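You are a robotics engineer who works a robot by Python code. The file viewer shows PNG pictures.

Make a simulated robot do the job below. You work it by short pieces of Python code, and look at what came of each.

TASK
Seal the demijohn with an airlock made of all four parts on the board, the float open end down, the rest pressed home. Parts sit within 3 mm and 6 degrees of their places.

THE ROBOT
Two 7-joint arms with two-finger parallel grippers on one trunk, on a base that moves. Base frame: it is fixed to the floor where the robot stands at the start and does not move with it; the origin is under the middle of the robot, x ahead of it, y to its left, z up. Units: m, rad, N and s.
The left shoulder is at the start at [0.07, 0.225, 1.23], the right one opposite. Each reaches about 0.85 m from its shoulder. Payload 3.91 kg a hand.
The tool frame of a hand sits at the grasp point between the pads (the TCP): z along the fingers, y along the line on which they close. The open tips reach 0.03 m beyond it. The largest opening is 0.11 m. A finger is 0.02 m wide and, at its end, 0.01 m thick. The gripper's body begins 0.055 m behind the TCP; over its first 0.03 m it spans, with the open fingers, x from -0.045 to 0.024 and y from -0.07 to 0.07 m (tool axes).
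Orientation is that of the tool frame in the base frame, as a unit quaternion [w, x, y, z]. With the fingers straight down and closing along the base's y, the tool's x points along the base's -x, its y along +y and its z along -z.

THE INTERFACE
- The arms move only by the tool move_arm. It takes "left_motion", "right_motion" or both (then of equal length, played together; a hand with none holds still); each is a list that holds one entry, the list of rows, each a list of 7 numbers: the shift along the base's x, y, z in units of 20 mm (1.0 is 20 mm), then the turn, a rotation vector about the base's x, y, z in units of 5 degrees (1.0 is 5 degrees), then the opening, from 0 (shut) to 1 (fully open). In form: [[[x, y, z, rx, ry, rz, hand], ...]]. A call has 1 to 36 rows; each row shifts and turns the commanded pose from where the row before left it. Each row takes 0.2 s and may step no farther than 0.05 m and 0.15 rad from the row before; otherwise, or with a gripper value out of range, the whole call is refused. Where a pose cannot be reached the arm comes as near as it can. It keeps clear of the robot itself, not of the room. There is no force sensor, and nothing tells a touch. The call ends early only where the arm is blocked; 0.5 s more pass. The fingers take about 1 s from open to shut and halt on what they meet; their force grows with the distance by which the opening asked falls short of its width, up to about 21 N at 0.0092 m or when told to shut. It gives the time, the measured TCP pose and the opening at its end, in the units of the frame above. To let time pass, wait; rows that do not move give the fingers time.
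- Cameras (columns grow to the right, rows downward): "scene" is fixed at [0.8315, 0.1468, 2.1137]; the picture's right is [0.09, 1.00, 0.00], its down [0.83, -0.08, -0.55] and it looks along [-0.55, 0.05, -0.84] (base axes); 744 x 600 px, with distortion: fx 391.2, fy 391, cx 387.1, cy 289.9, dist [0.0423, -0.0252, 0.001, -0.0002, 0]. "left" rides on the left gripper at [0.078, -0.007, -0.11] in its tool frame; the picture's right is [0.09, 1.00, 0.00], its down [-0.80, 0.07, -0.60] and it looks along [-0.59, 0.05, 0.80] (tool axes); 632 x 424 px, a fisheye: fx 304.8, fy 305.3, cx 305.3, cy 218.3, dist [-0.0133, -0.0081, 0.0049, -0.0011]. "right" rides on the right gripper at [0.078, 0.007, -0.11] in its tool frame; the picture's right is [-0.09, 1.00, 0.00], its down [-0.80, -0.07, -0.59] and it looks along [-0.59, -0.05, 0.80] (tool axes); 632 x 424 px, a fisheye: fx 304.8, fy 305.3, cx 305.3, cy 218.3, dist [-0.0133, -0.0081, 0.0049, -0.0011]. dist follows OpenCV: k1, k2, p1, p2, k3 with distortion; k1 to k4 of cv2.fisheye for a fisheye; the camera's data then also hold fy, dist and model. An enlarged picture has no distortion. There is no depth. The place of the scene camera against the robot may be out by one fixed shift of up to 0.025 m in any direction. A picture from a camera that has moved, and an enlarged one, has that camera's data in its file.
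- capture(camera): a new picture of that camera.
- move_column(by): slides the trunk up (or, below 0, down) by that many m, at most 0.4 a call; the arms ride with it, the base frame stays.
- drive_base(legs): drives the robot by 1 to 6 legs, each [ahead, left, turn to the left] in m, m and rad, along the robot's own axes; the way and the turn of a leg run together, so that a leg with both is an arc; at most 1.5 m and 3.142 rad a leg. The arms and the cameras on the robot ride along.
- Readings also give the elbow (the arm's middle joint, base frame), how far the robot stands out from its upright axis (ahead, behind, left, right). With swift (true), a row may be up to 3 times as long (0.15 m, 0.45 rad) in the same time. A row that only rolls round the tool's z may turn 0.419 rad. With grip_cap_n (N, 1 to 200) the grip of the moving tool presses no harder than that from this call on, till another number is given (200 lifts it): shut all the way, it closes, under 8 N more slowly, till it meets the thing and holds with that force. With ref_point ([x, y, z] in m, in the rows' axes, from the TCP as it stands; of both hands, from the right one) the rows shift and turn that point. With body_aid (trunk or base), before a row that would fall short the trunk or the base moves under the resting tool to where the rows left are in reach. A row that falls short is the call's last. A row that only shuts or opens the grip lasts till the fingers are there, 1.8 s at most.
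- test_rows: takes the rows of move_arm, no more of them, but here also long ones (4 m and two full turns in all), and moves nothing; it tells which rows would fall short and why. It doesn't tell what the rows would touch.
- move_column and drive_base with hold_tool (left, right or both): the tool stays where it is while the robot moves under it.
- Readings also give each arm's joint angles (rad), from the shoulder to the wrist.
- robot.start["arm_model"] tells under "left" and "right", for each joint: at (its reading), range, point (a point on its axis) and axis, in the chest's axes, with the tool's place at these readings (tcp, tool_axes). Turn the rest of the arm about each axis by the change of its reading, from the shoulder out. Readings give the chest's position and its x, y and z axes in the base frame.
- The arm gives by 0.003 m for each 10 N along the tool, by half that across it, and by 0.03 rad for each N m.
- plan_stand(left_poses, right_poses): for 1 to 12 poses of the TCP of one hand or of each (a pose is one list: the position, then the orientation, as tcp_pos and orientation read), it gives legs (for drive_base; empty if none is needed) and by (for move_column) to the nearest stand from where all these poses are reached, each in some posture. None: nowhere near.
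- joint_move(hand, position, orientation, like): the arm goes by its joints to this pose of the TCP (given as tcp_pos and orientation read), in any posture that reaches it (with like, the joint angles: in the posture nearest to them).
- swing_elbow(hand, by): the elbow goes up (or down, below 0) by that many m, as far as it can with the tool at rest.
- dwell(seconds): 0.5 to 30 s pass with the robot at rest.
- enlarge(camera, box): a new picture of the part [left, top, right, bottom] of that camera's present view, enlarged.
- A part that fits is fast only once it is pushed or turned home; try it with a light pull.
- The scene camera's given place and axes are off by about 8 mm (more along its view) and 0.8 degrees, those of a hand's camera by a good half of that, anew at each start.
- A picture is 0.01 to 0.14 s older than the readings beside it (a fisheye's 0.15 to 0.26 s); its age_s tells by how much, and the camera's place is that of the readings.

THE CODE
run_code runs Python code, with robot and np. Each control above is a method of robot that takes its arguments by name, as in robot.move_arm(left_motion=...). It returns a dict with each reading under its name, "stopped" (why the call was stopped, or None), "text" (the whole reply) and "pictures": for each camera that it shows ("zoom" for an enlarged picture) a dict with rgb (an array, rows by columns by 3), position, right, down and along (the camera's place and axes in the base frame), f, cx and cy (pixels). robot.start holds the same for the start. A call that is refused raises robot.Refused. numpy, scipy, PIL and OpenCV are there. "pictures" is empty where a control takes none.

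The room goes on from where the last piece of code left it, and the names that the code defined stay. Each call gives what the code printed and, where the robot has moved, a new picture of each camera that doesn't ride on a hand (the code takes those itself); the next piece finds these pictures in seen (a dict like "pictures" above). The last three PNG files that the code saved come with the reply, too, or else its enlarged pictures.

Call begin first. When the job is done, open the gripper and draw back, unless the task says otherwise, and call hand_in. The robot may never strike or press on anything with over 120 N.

Request:
begin()

```text
The code runs in /workdir/runs/start0.
t: 0.0
left_tcp_pos: [0.3326, 0.3431, 1.2254]
left_orientation: [-0.001, 0.0, 1.0, -0.001]
left_gripper_width: 0.11
left_joint angles: [0.218, 2.442, 0.234, 2.089, -1.464, 0.969, 2.154]
left_elbow: [0.0366, 0.4168, 1.461]
right_tcp_pos: [0.3756, 0.0074, 1.2543]
right_orientation: [0.0, 0.0, 1.0, 0.0]
right_gripper_width: 0.1099
right_joint angles: [2.606, 0.175, -1.82, 1.66, -1.461, 1.004, 2.979]
right_elbow: [0.2264, -0.2594, 1.4841]
trunk travel left (down, up): [-0.725, 0.215]
robot x, y, heading: [-0.0011, 0.0021, -0.003]
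stands out: [0.421, 0.265, 0.496, 0.317]
chest position: [0.0039, 0.0017, 1.2299]
chest axes: [[1.0, 0.0, -0.0027], [0.0, 1.0, -0.0014], [0.0027, 0.0014, 1.0]]
at 0 s; pictures: scene
```

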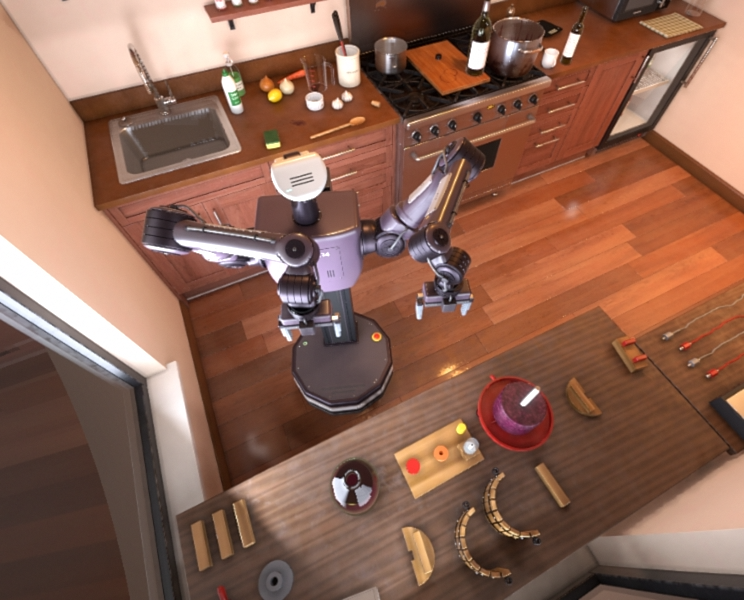

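```python
import json
print(robot.start.keys())
print(robot.start['text'])
print(robot.start['arm_model'])
p=robot.start['pictures']['scene']
print({k:v for k,v in p.items() if k!='rgb'})
r=robot.enlarge(camera='scene',box=[320,400,500,530])
print({k:v for k,v in r['pictures']['zoom'].items() if k!='rgb'})
r=robot.enlarge(camera='scene',box=[385,410,495,505])
r=robot.enlarge(camera='scene',box=[310,440,400,530])
```

```text
dict_keys(['stopped', 'text', 't', 'left_tcp_pos', 'left_orientation', 'left_gripper_width', 'left_joint angles', 'left_elbow', 'right_tcp_pos', 'right_orientation', 'right_gripper_width', 'right_joint angles', 'right_elbow', 'trunk travel left (down, up)', 'robot x, y, heading', 'stands out', 'chest position', 'chest axes', 'pictures', 'arm_model'])
t: 0.0
left_tcp_pos: [0.3326, 0.3431, 1.2254]
left_orientation: [-0.001, 0.0, 1.0, -0.001]
left_gripper_width: 0.11
left_joint angles: [0.218, 2.442, 0.234, 2.089, -1.464, 0.969, 2.154]
left_elbow: [0.0366, 0.4168, 1.461]
right_tcp_pos: [0.3756, 0.0074, 1.2543]
right_orientation: [0.0, 0.0, 1.0, 0.0]
right_gripper_width: 0.1099
right_joint angles: [2.606, 0.175, -1.82, 1.66, -1.461, 1.004, 2.979]
right_elbow: [0.2264, -0.2594, 1.4841]
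trunk travel left (down, up): [-0.725, 0.215]
robot x, y, heading: [-0.0011, 0.0021, -0.003]
stands out: [0.421, 0.265, 0.496, 0.317]
chest position: [0.0039, 0.0017, 1.2299]
chest axes: [[1.0, 0.0, -0.0027], [0.0, 1.0, -0.0014], [0.0027, 0.0014, 1.0]]
{'left': {'at': [0.21852, 2.44102, 0.23405, 2.08829, -1.46346, 0.96953, 2.15286], 'range': [[-1.15192, 2.96706], [-0.40143, 2.56563], [-2.56563, 2.56563], [0.03491, 2.51327], [-1.46608, 1.46608], [-2.00713, 2.00713], [-3.00197, 3.00197]], 'point': [[0.0667, 0.1532, 0.0006], [0.0667, 0.2232, 0.0007], [0.0516, 0.2812, 0.0679], [0.0347, 0.4128, 0.2319], [0.2914, 0.2874, 0.2321], [0.3256, 0.3391, 0.1899], [0.3259, 0.3392, 0.1349]], 'axis': [[0.0, -1.0, -0.0014], [0.9756, -0.0003, 0.2194], [0.1677, -0.6436, -0.7468], [0.3638, 0.7445, -0.5598], [-0.3075, -0.4713, -0.8266], [-0.8352, 0.5499, -0.0028], [-0.0043, -0.0015, 1.0]], 'slides': [False, False, False, False, False, False, False], 'tcp': [0.3264, 0.3394, -0.0001], 'tool_axes': [[-1.0, 0.0001, -0.0043], [0.0001, 1.0, 0.0015], [0.0043, 0.0015, -1.0]]}, 'right': {'at': [2.60543, 0.17471, -1.8202, 1.66016, -1.46084, 1.00444, 2.97928], 'range': [[-1.15192, 2.96706], [-0.40143, 2.56563], [-2.56563, 2.56563], [0.03491, 2.51327], [-1.46608, 1.46608], [-2.00713, 2.00713], [-3.00197, 3.00197]], 'point': [[0.0667, -0.1568, 0.0001], [0.0667, -0.2268, 0.0], [0.1117, -0.2425, 0.0763], [0.2229, -0.2602, 0.2548], [0.3053, 0.0134, 0.2561], [0.3679, 0.0033, 0.2161], [0.3682, 0.0034, 0.1611]], 'axis': [[0.0, -1.0, -0.0014], [0.8611, 0.0007, -0.5085], [0.5007, -0.175, 0.8477], [-0.8126, 0.2423, 0.53], [0.5253, -0.0892, 0.8462], [0.1616, 0.9869, 0.0037], [0.005, 0.0029, -1.0]], 'slides': [False, False, False, False, False, False, False], 'tcp': [0.3689, 0.0038, 0.0261], 'tool_axes': [[-1.0, -0.0001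, -0.005], [-0.0001, 1.0, 0.0029], [0.005, 0.0029, -1.0]]}}
{'position': array([0.8315, 0.1468, 2.1137]), 'right': array([0.0945, 0.9955, 0.    ]), 'down': array([ 0.8324, -0.079 , -0.5485]), 'along': array([-0.546 ,  0.0518, -0.8362]), 'f': 391.2, 'cx': 387.1, 'cy': 289.9, 'fy': 391.0, 'dist': array([ 0.0423, -0.0252,  0.001 , -0.0002,  0.    ]), 'model': 'radial', 'age_s': 0.017}
{'position': array([0.8315, 0.1468, 2.1137]), 'right': array([0.0945, 0.9955, 0.    ]), 'down': array([ 0.8324, -0.079 , -0.5485]), 'along': array([-0.546 ,  0.0518, -0.8362]), 'f': 1626.4, 'cx': 277.5, 'cy': -418.4, 'age_s': 0.017}
at 0 s; pictures: 002_zoom.png, 003_zoom.png, 004_zoom.png
```

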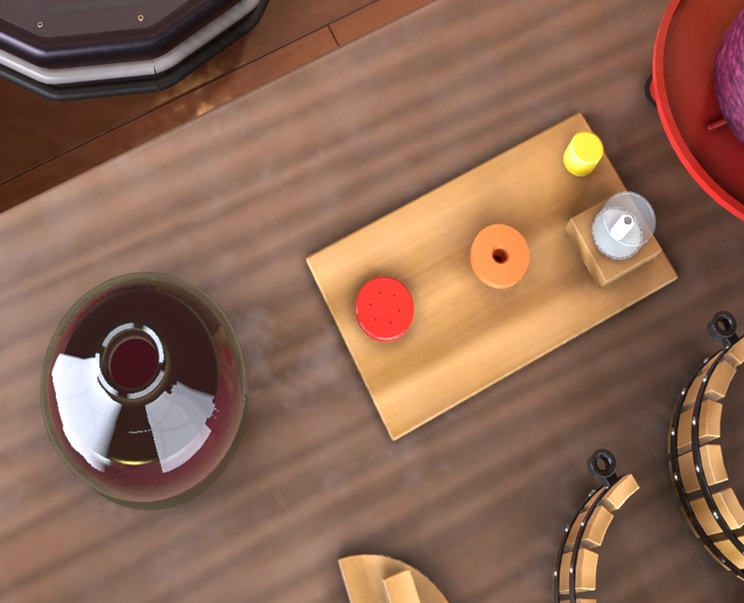

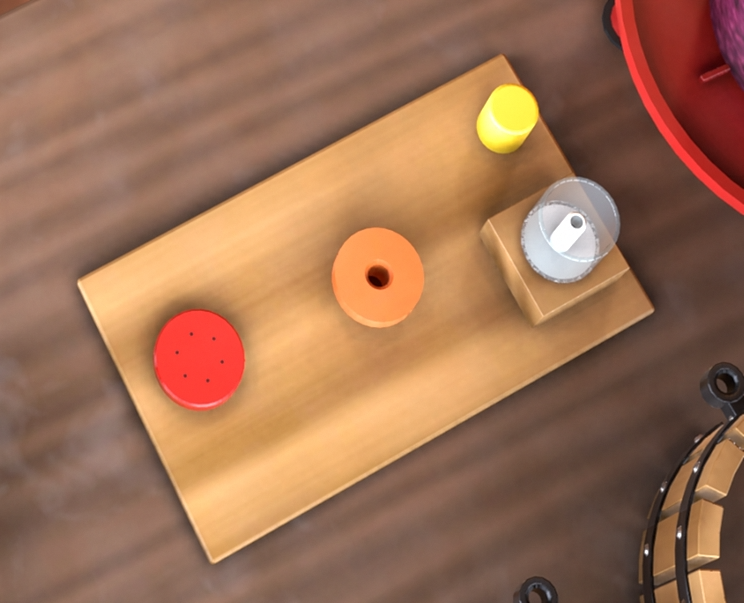

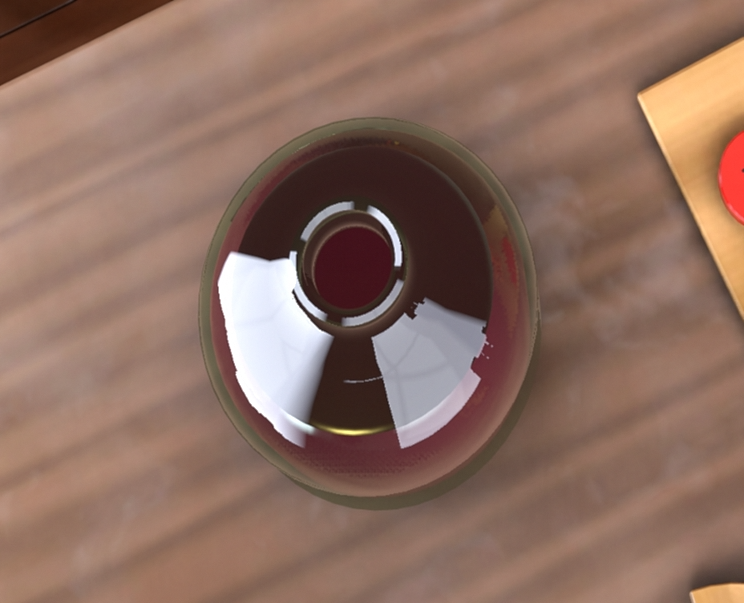

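```python
import cv2, time
from PIL import Image
from scipy.spatial.transform import Rotation as Rot
def q2R(q): return Rot.from_quat([q[1],q[2],q[3],q[0]]).as_matrix()
def R2q(R):
    q=Rot.from_matrix(R).as_quat(); return [q[3],q[0],q[1],q[2]]
def camR(p): return np.array([p['right'],p['down'],p['along']]).T
def Kmat(p): return np.array([[p['f'],0,p['cx']],[0,p.get('fy',p['f']),p['cy']],[0,0,1.]])
def ray(p,u,v):
    pt=np.array([[[u,v]]],float)
    m=p.get('model')
    if m=='radial': xy=cv2.undistortPoints(pt,Kmat(p),np.array(p['dist']))[0,0]
    elif m is not None and 'fish' in m: xy=cv2.fisheye.undistortPoints(pt,Kmat(p),np.array(p['dist']))[0,0]
    else: xy=np.array([(u-p['cx'])/p['f'],(v-p['cy'])/p.get('fy',p['f'])])
    d=camR(p)@np.array([xy[0],xy[1],1.]); return np.array(p['position']),d/np.linalg.norm(d)
def proj(p,X):
    X=np.atleast_2d(np.array(X,float)); c=(X-np.array(p['position']))@camR(p)
    m=p.get('model')
    if m=='radial': uv=cv2.projectPoints(c.reshape(-1,1,3),np.zeros(3),np.zeros(3),Kmat(p),np.array(p['dist']))[0][:,0]
    elif m is not None and 'fish' in m: uv=cv2.fisheye.projectPoints(c.reshape(-1,1,3),np.zeros(3),np.zeros(3),Kmat(p),np.array(p['dist']))[0][:,0]
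    else: uv=np.c_[c[:,0]/c[:,2]*p['f']+p['cx'],c[:,1]/c[:,2]*p.get('fy',p['f'])+p['cy']]
    return uv
def onz(p,u,v,z):
    o,d=ray(p,u,v); return o+d*(z-o[2])/d[2]
def tri(rs):
    A=np.zeros((3,3));b=np.zeros(3)
    for o,d in rs:
        M=np.eye(3)-np.outer(d,d);A+=M;b+=M@o
    X=np.linalg.solve(A,b)
    return X,[float(np.linalg.norm(np.cross(X-o,d))) for o,d in rs]
def save(p,name): Image.fromarray(np.asarray(p['rgb'] if isinstance(p,dict) else p).astype(np.uint8)).save(name)
np.set_printoptions(precision=4,suppress=True)
S0=robot.start['pictures']['scene']
for z in (0.75,0.85,0.9):
    print(z,[onz(S0,u,v,z) for u,v in [(353,487),(413,466),(440,453),(461,429),(470,447),(178,514),(598,307)]])
rl=robot.capture(camera='left'); rr=robot.capture(camera='right')
L0=rl['pictures']['left'];R0=rr['pictures']['right']
save(L0,'l.png');save(R0,'r.png')
print({k:v for k,v in L0.items() if k!='rgb'})
print(rl['text'])
```

```text
0.75 [array([0.6607, 0.0565, 0.75  ]), array([0.6193, 0.2502, 0.75  ]), array([0.5891, 0.3427, 0.75  ]), array([0.5213, 0.4258, 0.75  ]), array([0.5799, 0.4437, 0.75  ]), array([ 0.6799, -0.4672,  0.75  ]), array([0.1023, 1.0665, 0.75  ])]
0.85 [array([0.6732, 0.0632, 0.85  ]), array([0.6349, 0.2426, 0.85  ]), array([0.6069, 0.3283, 0.85  ]), array([0.5441, 0.4054, 0.85  ]), array([0.5983, 0.4219, 0.85  ]), array([ 0.691 , -0.4222,  0.85  ]), array([0.1558, 0.9991, 0.85  ])]
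0.9 [array([0.6795, 0.0665, 0.9   ]), array([0.6427, 0.2388, 0.9   ]), array([0.6158, 0.3212, 0.9   ]), array([0.5554, 0.3951, 0.9   ]), array([0.6076, 0.411 , 0.9   ]), array([ 0.6966, -0.3997,  0.9   ]), array([0.1825, 0.9653, 0.9   ])]
{'position': array([0.2555, 0.3362, 1.338 ]), 'right': array([-0.0873,  0.9962, -0.0014]), 'down': array([0.8017, 0.0711, 0.5934]), 'along': array([ 0.5912,  0.0507, -0.8049]), 'f': 304.8, 'cx': 305.3, 'cy': 218.3, 'fy': 305.3, 'dist': array([-0.0133, -0.0081,  0.0049, -0.0011]), 'model': 'fisheye', 'age_s': 0.193}
taken
at 0 s; pictures: l.png, r.png
```

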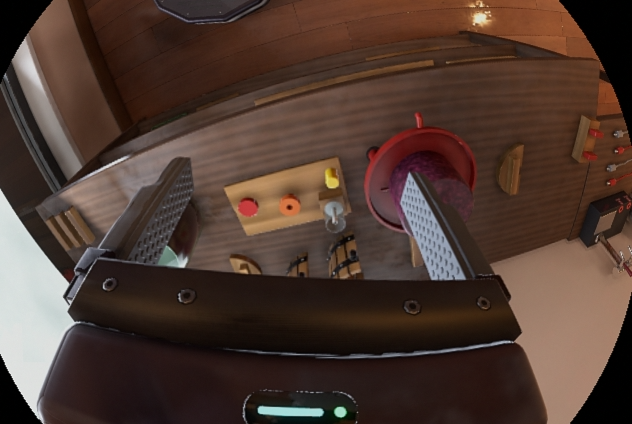

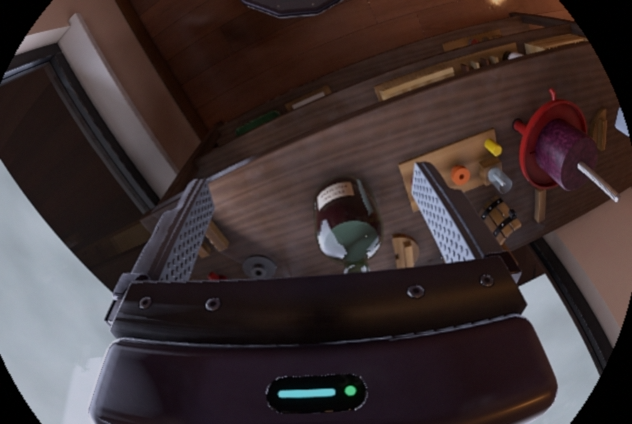

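```python
def zoom(cam,box,name=None):
    r=robot.enlarge(camera=cam,box=[int(b) for b in box]); p=r['pictures']['zoom']
    if name: save(p,name)
    return p
ZL=zoom('left',[215,140,375,250],'a.png')
ZR=zoom('right',[290,160,410,290],'b.png')
ZS=zoom('scene',[385,410,495,505])
for p in (ZL,ZR,ZS): print({k:v for k,v in p.items() if k!='rgb'},p['rgb'].shape)
ZR2=zoom('right',[390,110,530,220],'c.png')
```

```text
{'position': array([0.2555, 0.3362, 1.338 ]), 'right': array([-0.0873,  0.9962, -0.0014]), 'down': array([0.8017, 0.0711, 0.5934]), 'along': array([ 0.5912,  0.0507, -0.8049]), 'f': 1145.4, 'cx': 358.6, 'cy': 409.5, 'age_s': 0.193} (632, 632, 3)
{'position': array([0.2969, 0.014 , 1.3648]), 'right': array([0.087 , 0.9962, 0.    ]), 'down': array([ 0.8013, -0.07  ,  0.5942]), 'along': array([ 0.5919, -0.0517, -0.8043]), 'f': 1397.8, 'cx': 96.0, 'cy': 282.1, 'age_s': 0.181} (632, 632, 3)
{'position': array([0.8315, 0.1468, 2.1137]), 'right': array([0.0945, 0.9955, 0.    ]), 'down': array([ 0.8324, -0.079 , -0.5485]), 'along': array([-0.546 ,  0.0518, -0.8362]), 'f': 2525.0, 'cx': 32.7, 'cy': -769.6, 'age_s': 0.017} (603, 744, 3)
at 0 s; pictures: a.png, b.png, c.png
```

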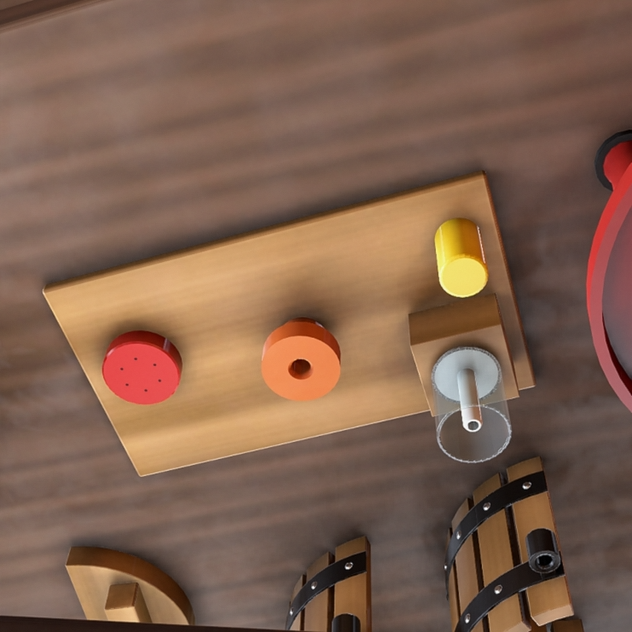

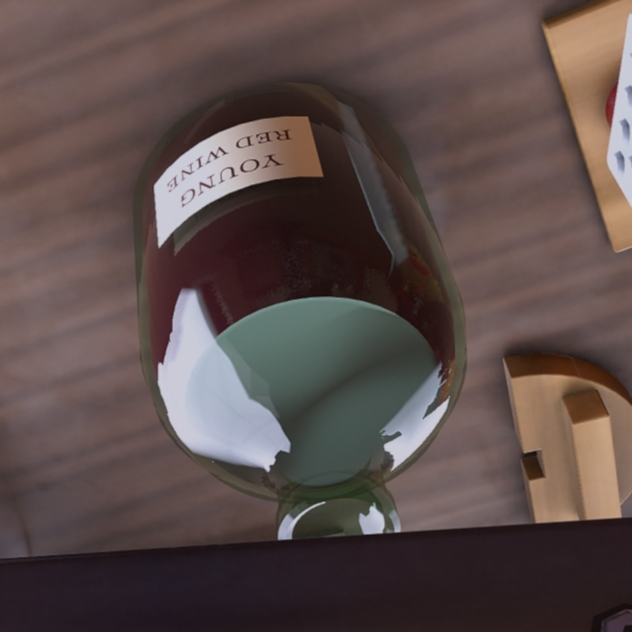

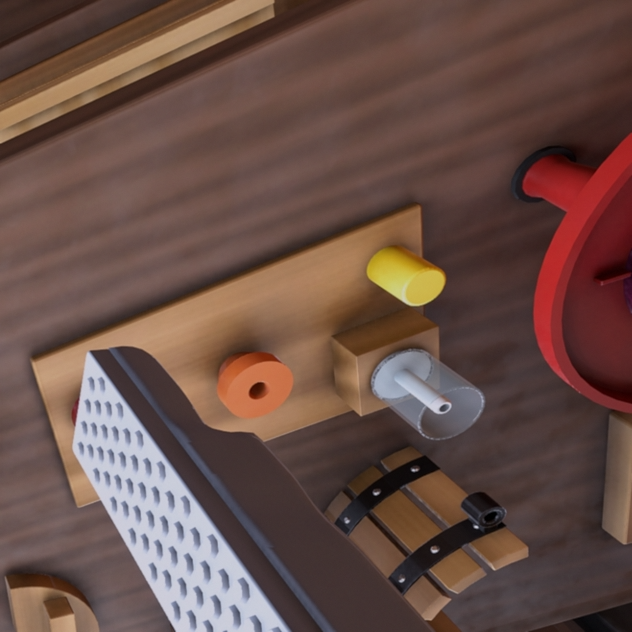

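```python
print({k:v for k,v in ZR2.items() if k!='rgb'})
pts={'corner_near_left':[(485,172),(503,54),(420,205)],
'corner_near_right':[(43,290),(78,282),(32,359)],
'corner_far_right':[(140,475),(213,562),(79,507)],
'bung_top':[(300,368),(378,276),(258,389)],
'float_top':[(464,276),(514,108),(425,286)],
'tube_top':[(472,425),(577,221),(444,408)],
'cup_top':[(474,433),(581,217),(451,413)],
'cap_top':[(141,374),(199,357),None],
}
for k,(a,b,c) in pts.items():
    rs=[ray(ZL,*a),ray(ZS,*b)]+([ray(ZR2,*c)] if c else [])
    print(k,tri(rs), tri([rs[0],rs[2]]) if c else '')
```

```text
{'position': array([0.2969, 0.014 , 1.3648]), 'right': array([0.087 , 0.9962, 0.    ]), 'down': array([ 0.8013, -0.07  ,  0.5942]), 'along': array([ 0.5919, -0.0517, -0.8043]), 'f': 909.1, 'cx': -259.7, 'cy': 527.0, 'age_s': 0.181}
corner_near_left (array([0.501 , 0.4199, 0.7955]), [0.0030586718060894493, 0.0032939539523333, 0.006064733956257623]) (array([0.5073, 0.424 , 0.7832]), [0.003263064025495881, 0.003263064025495844])
corner_near_right (array([0.5883, 0.1908, 0.7966]), [0.0010091731360196356, 0.001966350194667102, 0.002827643678418979]) (array([0.5923, 0.1902, 0.7907]), [0.0008203741385261193, 0.000820374138526404])
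corner_far_right (array([0.7158, 0.2399, 0.7969]), [0.001524310435704947, 0.0025155898104679115, 0.003836540379265303]) (array([0.723 , 0.2398, 0.7887]), [0.001220847931310974, 0.001220847931310823])
bung_top (array([0.606 , 0.3329, 0.8281]), [0.0017459040136888844, 0.002717637376549005, 0.00416619244787139]) (array([0.6128, 0.3346, 0.8189]), [0.0011470785402027067, 0.0011470785402024637])
float_top (array([0.5377, 0.4114, 0.8367]), [0.0020900486145291703, 0.0032578895562739925, 0.005047390742507528]) (array([0.5445, 0.4152, 0.8256]), [0.0017202621096440102, 0.0017202621096437597])
tube_top (array([0.6004, 0.4216, 0.8764]), [0.001976340035283769, 0.003680986067233283, 0.005380610503096094]) (array([0.6092, 0.4257, 0.8653]), [0.0014051096296666039, 0.001405109629666589])
cup_top (array([0.6002, 0.4221, 0.883 ]), [0.0019098205062210202, 0.003982204916386746, 0.005618527131628552]) (array([0.6095, 0.4263, 0.8714]), [0.0012738480472111906, 0.0012738480472110727])
cap_top (array([0.6286, 0.2459, 0.8111]), [0.00017236065722142231, 0.00017236065722152108])
at 0 s; pictures: none, as the robot has not moved
```

```python
print('screw top',tri([ray(S0,537,391),ray(R0,616,197)]))
print('pomace top',tri([ray(S0,524,403),ray(R0,577,167)]))
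print('mouth',tri([ray(S0,351.5,479),ray(R0,356,271)]))
print([onz(S0,u,v,0.78) for u,v in [(178,514),(598,307),(515,414),(480,405),(550,420)]])
z=zoom('scene',[440,340,620,480],'a.png')
```

```text
screw top (array([0.5163, 0.5839, 1.0666]), [0.003352785405072759, 0.003352785405072662])
pomace top (array([0.5171, 0.5797, 0.9452]), [0.010480584502763958, 0.010480584502764])
mouth (array([0.6752, 0.069 , 1.0105]), [0.001823544086275116, 0.0018235440862750987])
[array([ 0.6833, -0.4537,  0.78  ]), array([0.1184, 1.0463, 0.78  ]), array([0.4964, 0.6093, 0.78  ]), array([0.4565, 0.4997, 0.78  ]), array([0.5257, 0.719 , 0.78  ])]
at 0 s; pictures: a.png
```

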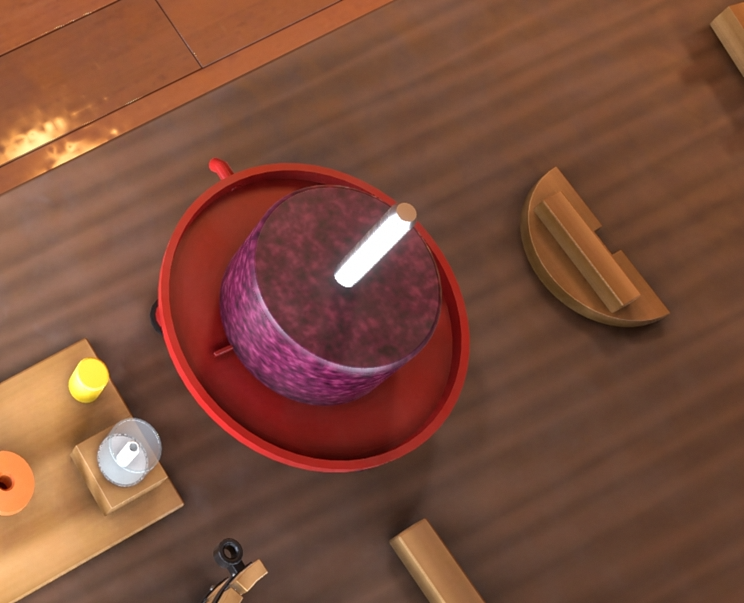

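```python
print('baseboard',[onz(S0,u,v,0) for u,v in [(187,302),(228,482),(395,205)]])
print('sill',[onz(S0,u,v,0.9) for u,v in [(177,363),(182,505)]])
print('base edge',[onz(S0,u,v,0.25) for u,v in [(293,365),(392,362),(342,405)]])
TH=0.36
A=np.array([np.cos(TH),np.sin(TH),0]);Lx=np.array([-np.sin(TH),np.cos(TH),0]);Z=np.array([0,0,1.])
def show(r):
    print({k:(np.round(r[k],4).tolist() if r[k] is not None and not isinstance(r[k],str) else r[k]) for k in r if k not in('text','pictures','arm_model','chest axes')})
r=robot.drive_base(legs=[[0,0,TH],[0.12,-0.05,0]]);show(r)
```

```text
baseboard [array([-0.5776, -0.9808,  0.    ]), array([ 0.4845, -0.5931,  0.    ]), array([-1.3039,  0.4091,  0.    ])]
sill [array([ 0.2585, -0.4893,  0.9   ]), array([ 0.6762, -0.3933,  0.9   ])]
base edge [array([ 0.0205, -0.2527,  0.25  ]), array([0.0527, 0.2457, 0.25  ]), array([ 0.2463, -0.0132,  0.25  ])]
{'stopped': None, 't': 3.1, 'left_tcp_pos': [0.3221, 0.4329, 1.2271], 'left_orientation': [-0.001, -0.177, 0.984, -0.001], 'left_gripper_width': 0.11, 'left_joint angles': [0.22, 2.442, 0.232, 2.087, -1.464, 0.97, 2.15], 'left_elbow': [0.0208, 0.3958, 1.4621], 'right_tcp_pos': [0.4795, 0.1331, 1.2535], 'right_orientation': [-0.001, -0.178, 0.984, 0.0], 'right_gripper_width': 0.1099, 'right_joint angles': [2.606, 0.173, -1.82, 1.658, -1.463, 1.005, 2.978], 'right_elbow': [0.4361, -0.1684, 1.4843], 'trunk travel left (down, up)': [-0.725, 0.215], 'robot x, y, heading': [0.1285, -0.0053, 0.358], 'stands out': [0.422, 0.265, 0.495, 0.318], 'chest position': [0.1328, -0.0024, 1.2293]}
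at 3 s; pictures: scene
```

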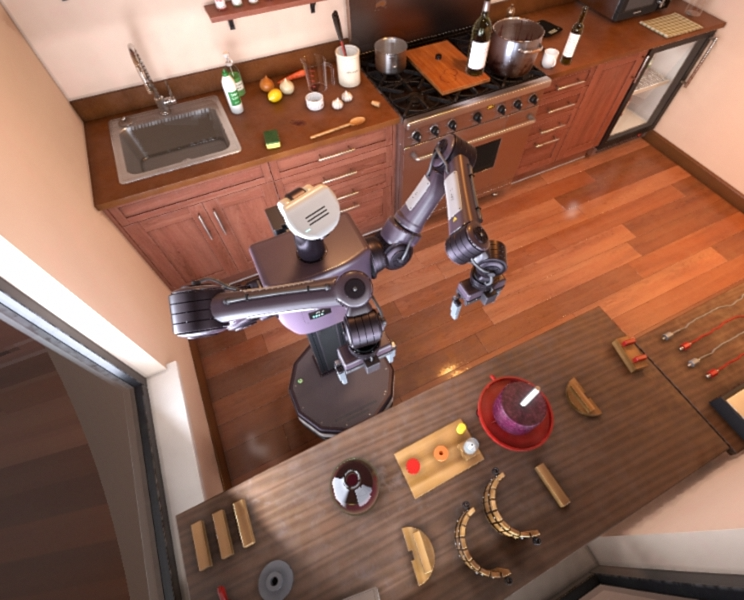

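```python
RT=np.array([A,Lx,Z]).T   # table axes -> base
def T2B(a,l,z): return RT@np.array([a,l,z])
def B2T(p): return RT.T@np.array(p)
RDOWN=RT@np.diag([-1.,1,-1])
def Rz(d): return Rot.from_rotvec([0,0,np.radians(d)]).as_matrix()
def Rax(ax,d): return Rot.from_rotvec(np.array(ax)/np.linalg.norm(ax)*np.radians(d)).as_matrix()
def orient(yaw=0,pitch=0,roll=0):
    # pitch>0: fingers swing forward; yaw about vertical
    return Rz(yaw)@Rax(Lx,-pitch)@Rax(A,roll)@RDOWN
ST=dict(r); GR={'left':1.0,'right':1.0}
def upd(r):
    for k in r:
        if k not in('pictures','text'): ST[k]=r[k]
    return r
def pose(h): return np.array(ST[h+'_tcp_pos']),q2R(ST[h+'_orientation'])
def mkrows(h,pos,R,grip,step,astep,nmin=1):
    p0,R0_=pose(h)
    dp=np.zeros(3) if pos is None else np.array(pos)-p0
    rv=np.zeros(3) if R is None else Rot.from_matrix(R@R0_.T).as_rotvec()
    n=int(max(nmin,np.ceil(np.linalg.norm(dp)/step),np.ceil(np.linalg.norm(rv)/astep)))
    g=GR[h] if grip is None else grip
    return [list(map(float,list(dp/n/0.02)+list(np.degrees(rv)/n/5)+[g]))]*n
def brief(h):
    p,R=pose(h)
    return f"{h} T{B2T(p)} z-axis{B2T(R[:,2])} y{B2T(R[:,1])} w={ST[h+'_gripper_width']:.4f} j={np.round(ST[h+'_joint angles'],2)} elb{np.round(B2T(ST[h+'_elbow']),2)} t={ST['t']}"
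def runrows(h,rows,**kw):
    for i in range(0,len(rows),36):
        r=upd(robot.move_arm(**{h+'_motion':[rows[i:i+36]]},**kw))
        GR[h]=rows[min(i+35,len(rows)-1)][6]
        if r['stopped']:
            print('STOPPED',r['stopped']);break
    return r
def move(h,pos=None,R=None,grip=None,step=0.03,astep=0.1,quiet=False,**kw):
    r=runrows(h,mkrows(h,pos,R,grip,step,astep),**kw)
    if not quiet: print(brief(h))
    return r
def rel(h,d,step=0.01,grip=None,quiet=False,**kw):
    d=np.array(d,float);n=int(max(1,np.ceil(np.linalg.norm(d)/step)))
    g=GR[h] if grip is None else grip
    r=runrows(h,[list(map(float,list(d/n/0.02)+[0,0,0,g]))]*n,**kw)
    if not quiet: print(brief(h))
    return r
def test(h,pos,R):
    p0,R0_=pose(h)
    rows=mkrows(h,pos,R,None,0.05,0.15)
    if len(rows)>36: rows=mkrows(h,pos,R,None,0.1,0.3)
    r=robot.test_rows(**{h+'_motion':[rows]}); return r['text']
def P(pos,R): return list(map(float,pos))+list(map(float,R2q(R)))
for nm,t in dict(bung=(0.689,0.098,0.83),body=(0.716,0.184,0.88),flo=(0.651,0.196,0.84),mouth=(0.656,-0.173,1.05),top=(0.656,-0.173,1.2)).items():
    print(nm,test('left',T2B(*t),orient()))
print(robot.plan_stand(left_poses=[P(T2B(*t),orient()) for t in [(0.689,0.098,0.82),(0.716,0.184,0.88),(0.656,-0.173,1.05),(0.656,-0.173,1.2)]])['text'])
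print(B2T([0.1285,-0.0053,0]))
```

```text
bung left hand would fall short: row 9, 10, 11 (row 9: joint 1, 2 at its end (1 is at the shoulder); short by 0.039 m and 0.0 rad; another posture of the arm reaches the last pose; with body_aid the robot looks for a place from which the rows are in reach)
body left hand would fall short: row 8, 9 (row 8: joint 1, 2 at its end (1 is at the shoulder); short by 0.026 m and 0.0 rad; another posture of the arm reaches the last pose; with body_aid the robot looks for a place from which the rows are in reach)
flo left hand would fall short: row 9 (row 9: joint 1, 2 at its end (1 is at the shoulder); short by 0.044 m and 0.0 rad; another posture of the arm reaches the last pose; with body_aid the robot looks for a place from which the rows are in reach)
mouth left hand would fall short: row 6, 7, 8, 9, 10, 11 (row 6: joint 2, 5 at its end (1 is at the shoulder); short by 0.047 m and 0.0 rad; no clear posture reaches the last pose from here; it does with the base 0.0 m ahead and -0.1 to the left and the trunk moved by 0.15; it does with the tool turned by [-0.489, -0.192, 0.0] rad about the base axes; with body_aid the robot looks for a place from which the rows are in reach)
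top left hand would fall short: row 5, 6, 7, 8, 9, 10, 11 (row 5: joint 2, 5 at its end (1 is at the shoulder); short by 0.037 m and 0.0 rad; no clear posture reaches the last pose from here; it does with the base 0.0 m ahead and -0.1 to the left and the trunk moved by -0.15; it does with the tool turned by [-0.489, -0.192, 0.0] rad about the base axes; with body_aid the robot looks for a place from which the rows are in reach)
legs: [[0.0, -0.075, 0.0], [0.0, 0.0, -0.262]]
by: 0.0
[ 0.1184 -0.0502  0.    ]
at 3 s; pictures: scene
```

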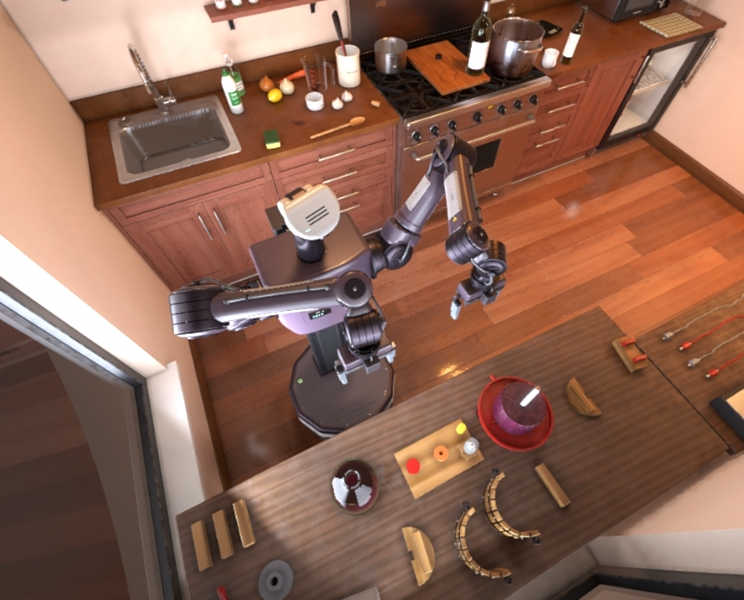

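```python
from scipy.optimize import least_squares
AM=robot.start['arm_model']
def fk(h,q,full=False):
    m=AM[h];R=np.eye(3);t=np.zeros(3);pts=[]
    for i in range(7):
        ax=np.array(m['axis'][i]);ax=ax/np.linalg.norm(ax);p=np.array(m['point'][i])
        pts.append(R@p+t)
        Ri=cv2.Rodrigues(ax*(q[i]-m['at'][i]))[0]
        t=R@(p-Ri@p)+t;R=R@Ri
    Rt=np.array(m['tool_axes']).T
    out=(R@np.array(m['tcp'])+t,R@Rt)
    return out+(pts,) if full else out
def chest():
    return np.array(ST['chest position']),np.array(ST['chest axes']).T
for h in('left','right'):
    c,Rc=chest();p,R=fk(h,ST[h+'_joint angles']);print(c+Rc@p,ST[h+'_tcp_pos'],np.degrees(Rot.from_matrix((Rc@R)@pose(h)[1].T).magnitude()))
rng=np.random.default_rng(0)
def ik(h,p,R,seeds=8,q0=None):
    lim=np.array(AM[h]['range']);mid=lim.mean(1);half=(lim[:,1]-lim[:,0])/2
    out=[]
    def f(q):
        pp,RR=fk(h,q)
        return np.r_[(pp-p)*100,Rot.from_matrix(RR@R.T).as_rotvec()*30,0.3*((q-mid)/half)**4]
    for s in range(seeds):
        qi=mid+half*rng.uniform(-.8,.8,7) if (q0 is None or s>0) else np.clip(q0,lim[:,0]+1e-3,lim[:,1]-1e-3)
        so=least_squares(f,qi,bounds=(lim[:,0],lim[:,1]),max_nfev=60)
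        e=np.linalg.norm(so.fun[:6])
        if e<0.15:
            mg=np.minimum(so.x-lim[:,0],lim[:,1]-so.x)
            if not any(np.linalg.norm(so.x-o[1])<0.3 for o in out): out.append((mg.min(),so.x,fk(h,so.x,True)[2][3]))
    return sorted(out,key=lambda o:-o[0])
D=np.diag([-1.,1,-1])
t0=time.time()
for x,y,z in [(0.55,0.2,-0.4),(0.5,0.2,-0.5),(0.5,0.0,-0.4),(0.5,0.0,-0.25),(0.5,-0.1,-0.25),(0.5,-0.1,-0.35),(0.5,0.1,-0.25),(0.5,0.2,-0.25),(0.5,0.2,-0.1)]:
    s=ik('left',np.array([x,y,z]),D,seeds=6)
    print((x,y,z),[(round(o[0],2),np.round(o[1],2).tolist(),np.round(o[2],2).tolist()) for o in s[:3]])
print(time.time()-t0)
```

```text
[0.3196 0.4302 1.2282] [0.3221, 0.4329, 1.2271] 0.270232407511878
[0.477  0.1305 1.2546] [0.4795, 0.1331, 1.2535] 0.24827142595833443
(0.55, 0.2, -0.4) [(np.float64(0.3), [1.5, 0.52, -1.94, 1.24, -1.17, 0.07, 2.32], [0.34, 0.35, -0.03])]
(0.5, 0.2, -0.5) [(np.float64(0.43), [0.25, 0.03, 0.06, 1.3, -0.83, -1.55, 0.77], [0.16, 0.23, -0.28]), (np.float64(0.36), [1.15, 0.57, -1.7, 1.22, -1.11, -0.21, 2.2], [0.31, 0.37, -0.11]), (np.float64(0.35), [0.23, -0.05, -0.16, 1.32, 0.73, -1.56, -0.57], [0.16, 0.21, -0.29])]
(0.5, 0.0, -0.4) [(np.float64(0.21), [0.38, -0.14, -0.57, 1.38, 0.42, -1.8, 0.17], [0.19, 0.17, -0.27])]
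(0.5, 0.0, -0.25) [(np.float64(0.12), [1.9, 0.12, -1.99, 1.43, -1.24, 0.37, 2.88], [0.35, 0.24, 0.09])]
(0.5, -0.1, -0.25) [(np.float64(0.12), [1.84, -0.21, -1.97, 1.09, -1.29, 0.45, 2.88], [0.35, 0.14, 0.07])]
(0.5, -0.1, -0.35) [(np.float64(0.17), [1.54, -0.23, -1.9, 0.93, -1.29, 0.17, 2.76], [0.35, 0.14, -0.01]), (np.float64(0.07), [0.54, -0.33, -0.67, 1.2, 0.4, -1.84, 0.34], [0.23, 0.11, -0.23])]
(0.5, 0.1, -0.25) [(np.float64(0.23), [1.95, 0.4, -2.06, 1.63, -1.22, 0.33, 2.77], [0.33, 0.32, 0.1])]
(0.5, 0.2, -0.25) [(np.float64(0.24), [2.0, 0.65, -2.14, 1.7, -1.23, 0.3, 2.58], [0.3, 0.39, 0.1]), (np.float64(0.02), [-1.04, 2.55, 0.86, 1.72, -1.12, 0.37, 2.63], [0.3, 0.38, 0.12])]
(0.5, 0.2, -0.1) [(np.float64(0.18), [2.44, 0.52, -2.31, 1.67, -1.28, 0.7, 2.54], [0.25, 0.36, 0.2])]
10.210346221923828
at 3 s; pictures: none, as the robot has not moved
```

```python
base=np.array([0.164,-0.17])
q0=np.array([1.9,0.4,-2.0,1.5,-1.2,0.3,2.6])
for cz in (1.28,1.36,1.44):
  for nm,t in dict(bung=(0.689,0.098,0.83),body=(0.716,0.184,0.88),flo=(0.651,0.196,0.84),mouth=(0.656,-0.173,1.05),top=(0.656,-0.173,1.2)).items():
    o=[]
    for yaw in (-30,0,30):
        s=ik('left',np.array([t[0]-base[0],t[1]-base[1],t[2]-cz]),Rz(yaw)@D,seeds=1,q0=q0)
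        o.append((yaw,round(float(s[0][0]),2),np.round(s[0][1],2).tolist()) if s else None)
    print(cz,nm,o)
```

```text
1.28 bung [(-30, 0.36, [1.35, 0.68, -1.87, 1.25, -1.11, -0.03, 1.64]), (0, 0.34, [1.33, 0.69, -1.83, 1.25, -1.13, -0.05, 2.14]), (30, 0.27, [1.24, 0.7, -1.67, 1.22, -1.19, -0.13, 2.61])]
1.28 body [(-30, 0.31, [1.49, 0.76, -1.95, 1.14, -1.15, 0.13, 1.46]), (0, 0.31, [1.49, 0.76, -1.94, 1.13, -1.16, 0.12, 1.97]), (30, 0.27, [1.44, 0.77, -1.86, 1.12, -1.2, 0.08, 2.47])]
1.28 flo [(-30, 0.36, [1.34, 0.96, -1.83, 1.37, -1.11, -0.04, 1.46]), (0, 0.35, [1.32, 0.96, -1.8, 1.36, -1.12, -0.05, 1.98]), (30, 0.31, [1.26, 0.97, -1.7, 1.35, -1.15, -0.09, 2.47])]
1.28 mouth [(-30, 0.31, [2.01, 0.1, -2.06, 1.5, -1.16, 0.47, 2.43]), (0, 0.09, [1.95, 0.12, -1.99, 1.47, -1.24, 0.41, 2.92]), None]
1.28 top [(-30, 0.29, [2.39, 0.04, -2.14, 1.43, -1.17, 0.88, 2.38]), (0, 0.14, [2.35, 0.05, -2.09, 1.41, -1.25, 0.84, 2.86]), None]
1.36 bung [(-30, 0.42, [1.1, 0.57, -1.68, 0.97, -1.04, -0.12, 1.44]), (0, 0.4, [1.07, 0.57, -1.62, 0.97, -1.06, -0.16, 1.93]), (30, 0.31, [0.92, 0.57, -1.29, 0.93, -1.15, -0.36, 2.3])]
1.36 body [(-30, 0.38, [1.24, 0.66, -1.79, 0.89, -1.08, 0.05, 1.32]), (0, 0.37, [1.23, 0.66, -1.76, 0.89, -1.09, 0.04, 1.83]), (30, 0.32, [1.17, 0.67, -1.63, 0.86, -1.14, -0.04, 2.29])]
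1.36 flo [(-30, 0.45, [1.06, 0.84, -1.64, 1.12, -1.02, -0.11, 1.31]), (0, 0.44, [1.04, 0.84, -1.61, 1.12, -1.03, -0.12, 1.82]), (30, 0.38, [0.94, 0.84, -1.42, 1.1, -1.09, -0.21, 2.27])]
1.36 mouth [(-30, 0.31, [1.78, 0.1, -2.04, 1.42, -1.16, 0.28, 2.38]), (0, 0.14, [1.72, 0.12, -1.95, 1.4, -1.24, 0.21, 2.86]), None]
1.36 top [(-30, 0.31, [2.19, 0.08, -2.09, 1.5, -1.16, 0.65, 2.44]), (0, 0.08, [2.14, 0.1, -2.02, 1.48, -1.24, 0.6, 2.92]), None]
1.44 bung [(-30, 0.44, [0.89, 0.33, -1.44, 0.47, -0.95, -0.18, 1.09]), (0, 0.43, [0.88, 0.33, -1.38, 0.47, -0.95, -0.22, 1.57]), (30, 0.43, [0.82, 0.33, -1.17, 0.46, -0.96, -0.37, 1.96])]
1.44 body [(-30, 0.4, [1.07, 0.41, -1.79, 0.44, -0.97, 0.16, 1.17]), (0, 0.4, [1.06, 0.41, -1.77, 0.43, -0.97, 0.15, 1.68]), (30, 0.35, [1.04, 0.4, -1.65, 0.39, -1.01, 0.08, 2.12])]
1.44 flo [(-30, 0.53, [0.84, 0.63, -1.43, 0.74, -0.93, -0.15, 1.06]), (0, 0.54, [0.85, 0.63, -1.44, 0.74, -0.93, -0.14, 1.59]), (30, 0.5, [0.78, 0.63, -1.25, 0.72, -0.97, -0.25, 2.0])]
1.44 mouth [(-30, 0.31, [1.55, 0.08, -1.99, 1.28, -1.16, 0.1, 2.27]), (0, 0.23, [1.48, 0.1, -1.89, 1.26, -1.23, 0.02, 2.74]), None]
1.44 top [(-30, 0.31, [1.98, 0.1, -2.06, 1.49, -1.16, 0.44, 2.43]), (0, 0.09, [1.92, 0.12, -1.98, 1.47, -1.24, 0.39, 2.91]), None]
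at 3 s; pictures: none, as the robot has not moved
```

```python
r=upd(robot.move_column(by=0.13));print(r['stopped'])
r=upd(robot.drive_base(legs=[[0.045,-0.12,0]]));show(r)
print(B2T(ST['chest position']))
def ikw(h,pos,R,seeds=8,q0=None):
    c,Rc=chest()
    s=ik(h,Rc.T@(np.array(pos)-c),Rc.T@R,seeds,q0)
    return [(round(float(o[0]),2),np.round(o[1],2).tolist(),np.round(B2T(c+Rc@o[2]),2).tolist()) for o in s]
def campose(h,cam,target,az):
    # tool pose so that camera at cam looks at target; az = roll of tool x about look direction (0: camera below, 90: ...)
    d=np.array(target)-np.array(cam);d/=np.linalg.norm(d)
    up=Z-d*(d@Z);up/=np.linalg.norm(up)
    dn=Rax(d,az)@up  # picture down
    rt=np.cross(dn,d)
    Rcam=np.array([rt,dn,d]).T
    R=Rcam@CAMR[h].T
    return np.array(cam)-R@CAMP[h],R
CAMR={};CAMP={}
for h,p in(('left',L0),('right',R0)):
    Rt=q2R(robot.start[h+'_orientation']);CAMR[h]=Rt.T@camR(p);CAMP[h]=Rt.T@(np.array(p['position'])-np.array(robot.start[h+'_tcp_pos']))
    print(CAMR[h],CAMP[h])
for az in (0,-45,-90,-135,180):
    p,R=campose('right',T2B(0.506,-0.433,1.09),T2B(0.656,-0.173,1.06),az)
    print(az,B2T(p),B2T(R[:,2]),B2T(R[:,0]),ikw('right',p,R,5))
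```

```text
None
{'stopped': None, 't': 7.1, 'left_tcp_pos': [0.4078, 0.3331, 1.3573], 'left_orientation': [-0.002, -0.177, 0.984, 0.0], 'left_gripper_width': 0.11, 'left_joint angles': [0.222, 2.442, 0.229, 2.089, -1.461, 0.97, 2.15], 'left_elbow': [0.1051, 0.3005, 1.5924], 'right_tcp_pos': [0.5657, 0.0327, 1.3829], 'right_orientation': [-0.001, -0.177, 0.984, 0.001], 'right_gripper_width': 0.1099, 'right_joint angles': [2.602, 0.175, -1.819, 1.66, -1.463, 1.004, 2.979], 'right_elbow': [0.5196, -0.2666, 1.6141], 'trunk travel left (down, up)': [-0.855, 0.085], 'robot x, y, heading': [0.2138, -0.0996, 0.357], 'stands out': [0.423, 0.265, 0.492, 0.321], 'chest position': [0.2177, -0.1019, 1.3595]}
[ 0.1678 -0.1721  1.3595]
[[ 0.0873 -0.8005 -0.5928]
 [ 0.9962  0.0699  0.0523]
 [-0.0004 -0.5951  0.8036]] [ 0.0773 -0.0071 -0.1124]
[[-0.087  -0.8013 -0.5919]
 [ 0.9962 -0.07   -0.0517]
 [ 0.     -0.5942  0.8043]] [ 0.0787  0.0066 -0.1105]
0 [ 0.5732 -0.316   1.0744] [ 0.3704  0.642  -0.6712] [-0.2588 -0.6227 -0.7385] [(0.25, [0.2, 1.27, -0.5, 2.27, -0.73, -0.1, 1.01], [0.27, -0.68, 1.27]), (0.22, [-0.82, 2.11, 0.18, 2.29, 0.02, -0.01, 1.3], [0.36, -0.66, 1.45]), (0.0, [2.07, -0.31, 2.57, 2.2, 1.43, -0.35, 1.79], [0.5, -0.32, 1.48])]
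-45 [ 0.5746 -0.3168  1.0748] [ 0.743   0.4471 -0.4981] [ 0.2247 -0.8675 -0.4437] [(0.09, [0.29, 1.4, -1.09, 2.42, 0.18, -0.51, -0.01], [0.26, -0.69, 1.29]), (0.09, [-0.06, 1.34, -0.72, 2.42, 0.11, -0.51, -0.05], [0.24, -0.69, 1.28]), (0.0, [2.96, 1.84, 2.57, 2.42, 0.07, -0.51, -0.08], [0.23, -0.69, 1.27])]
-90 [ 0.5754 -0.317   1.0762] [ 0.9146  0.3963 -0.08  ] [ 0.4041 -0.9031  0.1454] [(0.26, [-0.03, 1.14, -1.12, 2.25, 0.83, -0.11, -1.16], [0.24, -0.66, 1.22]), (0.24, [-0.55, 0.86, -0.48, 2.27, 0.44, -0.02, -1.31], [0.14, -0.62, 1.18])]
-135 [ 0.5751 -0.3167  1.0778] [0.7848 0.5194 0.3381] [ 0.1744 -0.7084  0.6839] [(0.56, [-0.17, 0.95, -0.92, 1.95, 0.79, 0.53, -1.72], [0.21, -0.63, 1.17]), (0.54, [-0.36, 0.84, -0.65, 1.97, 0.56, 0.59, -1.82], [0.17, -0.61, 1.16]), (0.09, [2.88, 2.24, 2.34, 1.96, 0.69, 0.56, -1.76], [0.2, -0.63, 1.16])]
180 [ 0.5739 -0.3159  1.0786] [0.4295 0.7444 0.5113] [-0.3299 -0.3977  0.8562] [(0.61, [0.15, 0.94, -1.14, 1.66, 0.86, 0.98, -2.13], [0.27, -0.63, 1.17])]
at 7 s; pictures: scene
```

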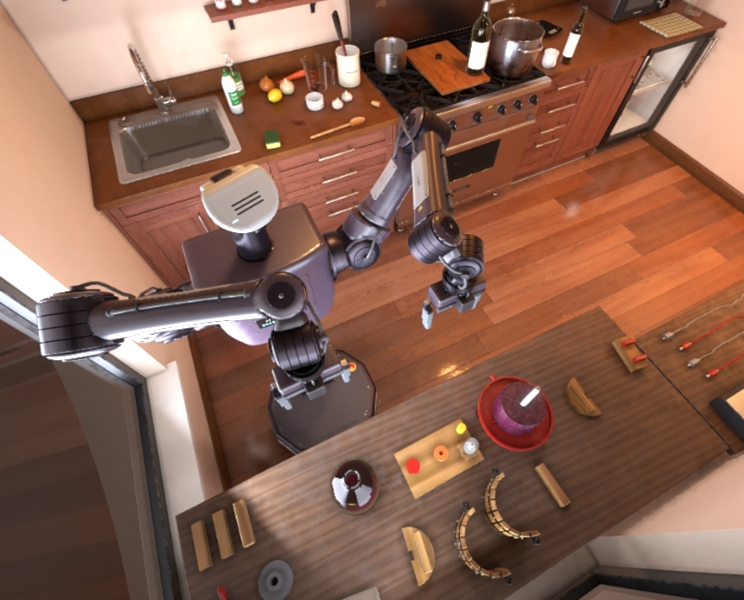

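```python
def ikb(h,pos,R,b,cz=1.36,seeds=1,q0=None):
    c=T2B(b[0],b[1],cz);Rc=RT@Rz(b[2])
    s=ik(h,Rc.T@(np.array(pos)-c),Rc.T@R,seeds,q0)
    return [(round(float(o[0]),2),np.round(o[1],2).tolist(),np.round(B2T(c+Rc@o[2]),2).tolist()) for o in s]
for b in [(0.15,-0.07,-20),(0.16,-0.02,-20),(0.16,-0.07,0)]:
    print(b)
    for nm,t in dict(bung=(0.689,0.098,0.83),body=(0.716,0.184,0.88),flo=(0.651,0.196,0.84),mouth=(0.656,-0.173,1.05),top=(0.656,-0.173,1.2)).items():
        print('  ',nm,ikb('left',T2B(*t),orient(-40),b,q0=q0))
    for ang in (50,):
      for az in (-90,-135,180):
        p,R=campose('right',T2B(0.656-0.3*np.cos(np.radians(ang)),-0.173-0.3*np.sin(np.radians(ang)),1.09),T2B(0.656,-0.173,1.07),az)
        print('  ',ang,az,ikb('right',p,R,b,seeds=2,q0=np.array([0,0.8,-0.9,1.9,0.8,0.5,-1.7])))
```

```text
(0.15, -0.07, -20)
   bung [(0.47, [0.97, 0.91, -1.58, 1.3, -1.0, -0.21, 1.55], [0.52, 0.27, 1.25])]
   body [(0.43, [1.1, 1.1, -1.65, 1.32, -1.04, -0.08, 1.43], [0.51, 0.31, 1.29])]
   flo [(0.53, [0.78, 1.19, -1.44, 1.48, -0.94, -0.21, 1.42], [0.47, 0.34, 1.27])]
   mouth [(0.3, [1.79, 0.3, -2.06, 1.49, -1.17, 0.24, 2.41], [0.58, 0.09, 1.42])]
   top [(0.28, [2.21, 0.27, -2.15, 1.56, -1.19, 0.61, 2.46], [0.54, 0.09, 1.53])]
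   50 -90 [(0.4, [0.21, 0.99, -1.16, 2.12, 0.57, -0.12, -1.06], [0.1, -0.55, 1.18])]
   50 -135 [(0.71, [0.13, 0.82, -1.07, 1.81, 0.65, 0.53, -1.65], [0.1, -0.51, 1.15])]
   50 180 [(0.65, [0.42, 0.74, -1.3, 1.46, 0.82, 1.02, -2.01], [0.17, -0.52, 1.15])]
(0.16, -0.02, -20)
   bung [(0.45, [1.01, 0.81, -1.62, 1.32, -1.02, -0.25, 1.66], [0.54, 0.3, 1.24])]
   body [(0.41, [1.14, 1.03, -1.68, 1.39, -1.05, -0.13, 1.56], [0.53, 0.35, 1.29])]
   flo [(0.5, [0.84, 1.12, -1.49, 1.54, -0.97, -0.27, 1.54], [0.49, 0.37, 1.26])]
   mouth [(0.29, [1.77, 0.15, -2.04, 1.36, -1.18, 0.29, 2.45], [0.59, 0.09, 1.41])]
   top [(0.28, [2.17, 0.12, -2.13, 1.43, -1.18, 0.66, 2.5], [0.54, 0.1, 1.52])]
   50 -90 [(0.41, [0.2, 1.13, -1.12, 2.11, 0.56, -0.03, -0.93], [0.09, -0.52, 1.22]), (0.39, [-0.35, 0.77, -0.36, 2.12, 0.06, 0.03, -1.18], [0.02, -0.43, 1.15])]
   50 -135 [(0.73, [0.07, 0.9, -0.97, 1.79, 0.64, 0.6, -1.56], [0.09, -0.48, 1.16])]
   50 180 [(0.66, [0.35, 0.79, -1.16, 1.42, 0.81, 1.13, -1.93], [0.16, -0.47, 1.15])]
(0.16, -0.07, 0)
   bung [(0.4, [1.12, 0.36, -1.72, 0.93, -1.07, -0.15, 1.43], [0.48, 0.24, 1.23])]
   body [(0.37, [1.27, 0.52, -1.82, 0.98, -1.09, 0.0, 1.36], [0.48, 0.29, 1.28])]
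   flo [(0.43, [1.1, 0.69, -1.7, 1.21, -1.04, -0.18, 1.36], [0.44, 0.33, 1.25])]
   mouth [(0.17, [1.73, -0.24, -2.03, 1.06, -1.2, 0.38, 2.21], [0.51, 0.07, 1.4])]
   top [(0.16, [2.15, -0.24, -2.1, 1.16, -1.16, 0.78, 2.29], [0.47, 0.06, 1.51])]
   50 -90 [(0.24, [-0.36, 1.27, -0.89, 2.27, 1.02, -0.03, -1.06], [0.2, -0.58, 1.26])]
   50 -135 [(0.54, [-0.47, 0.97, -0.65, 1.96, 0.93, 0.6, -1.62], [0.16, -0.54, 1.19]), (0.42, [-0.73, 0.57, -0.11, 2.01, 0.25, 0.72, -1.91], [0.07, -0.46, 1.16])]
   50 180 [(0.57, [-0.25, 0.95, -0.69, 1.68, 0.89, 1.08, -2.08], [0.2, -0.53, 1.18])]
at 7 s; pictures: none, as the robot has not moved
```

```python
r=upd(robot.drive_base(legs=[[-0.005,0.15,0],[0,0,-0.35]]));show(r)
print(B2T(ST['chest position']));print(brief('left'));print(brief('right'))
def simpath(h,q1,n=8):
    c,Rc=chest();qa=np.array(ST[h+'_joint angles'])
    for s in np.linspace(0,1,n+1):
        p,R,pts=fk(h,qa+(np.array(q1)-qa)*s,True)
        print(f'{s:.2f} tcp',np.round(B2T(c+Rc@p),2),'elb',np.round(B2T(c+Rc@pts[3]),2),'wr',np.round(B2T(c+Rc@pts[5]),2))
pl=T2B(0.55,0.15,1.27);sl=ikw('left',pl,orient(-40),1,np.array([2.2,0.5,-2.2,1.6,-1.2,0.6,2.3]));print(sl)
simpath('left',sl[0][1])
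pr,Rr=campose('right',T2B(0.656-0.36*np.cos(np.radians(50)),-0.173-0.36*np.sin(np.radians(50)),1.12),T2B(0.656,-0.173,1.05),180)
sr=ikw('right',pr,Rr,1,np.array([0.35,0.79,-1.16,1.42,0.81,1.13,-1.93]));print(sr)
simpath('right',sr[0][1])
```

```text
{'stopped': None, 't': 10.2, 'left_tcp_pos': [0.487, 0.3802, 1.3575], 'left_orientation': [-0.001, -0.003, 1.0, -0.001], 'left_gripper_width': 0.11, 'left_joint angles': [0.218, 2.443, 0.23, 2.087, -1.461, 0.97, 2.152], 'left_elbow': [0.1931, 0.4496, 1.592], 'right_tcp_pos': [0.5333, 0.0441, 1.3821], 'right_orientation': [-0.001, -0.004, 1.0, 0.0], 'right_gripper_width': 0.1099, 'right_joint angles': [2.602, 0.176, -1.82, 1.662, -1.463, 1.002, 2.978], 'right_elbow': [0.3851, -0.2186, 1.6118], 'trunk travel left (down, up)': [-0.855, 0.085], 'robot x, y, heading': [0.1558, 0.034, 0.01], 'stands out': [0.423, 0.265, 0.495, 0.319], 'chest position': [0.1608, 0.037, 1.3599]}
[ 0.1635 -0.022   1.3599]
left T[0.5897 0.1843 1.3575] z-axis[-0.0026 -0.0012 -1.    ] y[ 0.3466  0.938  -0.002 ] w=0.1100 j=[ 0.22  2.44  0.23  2.09 -1.46  0.97  2.15] elb[0.34 0.35 1.59] t=10.2
right T[ 0.5146 -0.1466  1.3821] z-axis[-0.0019  0.0007 -1.    ] y[0.3448 0.9387 0.    ] w=0.1099 j=[ 2.6   0.18 -1.82  1.66 -1.46  1.    2.98] elb[ 0.28 -0.34  1.61] t=10.2
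[]
Traceback (most recent call last):
  File "code12", line 10, in <module>
    simpath('left',sl[0][1])
                   ~~^^^
IndexError: list index out of range
at 10 s; pictures: scene
```

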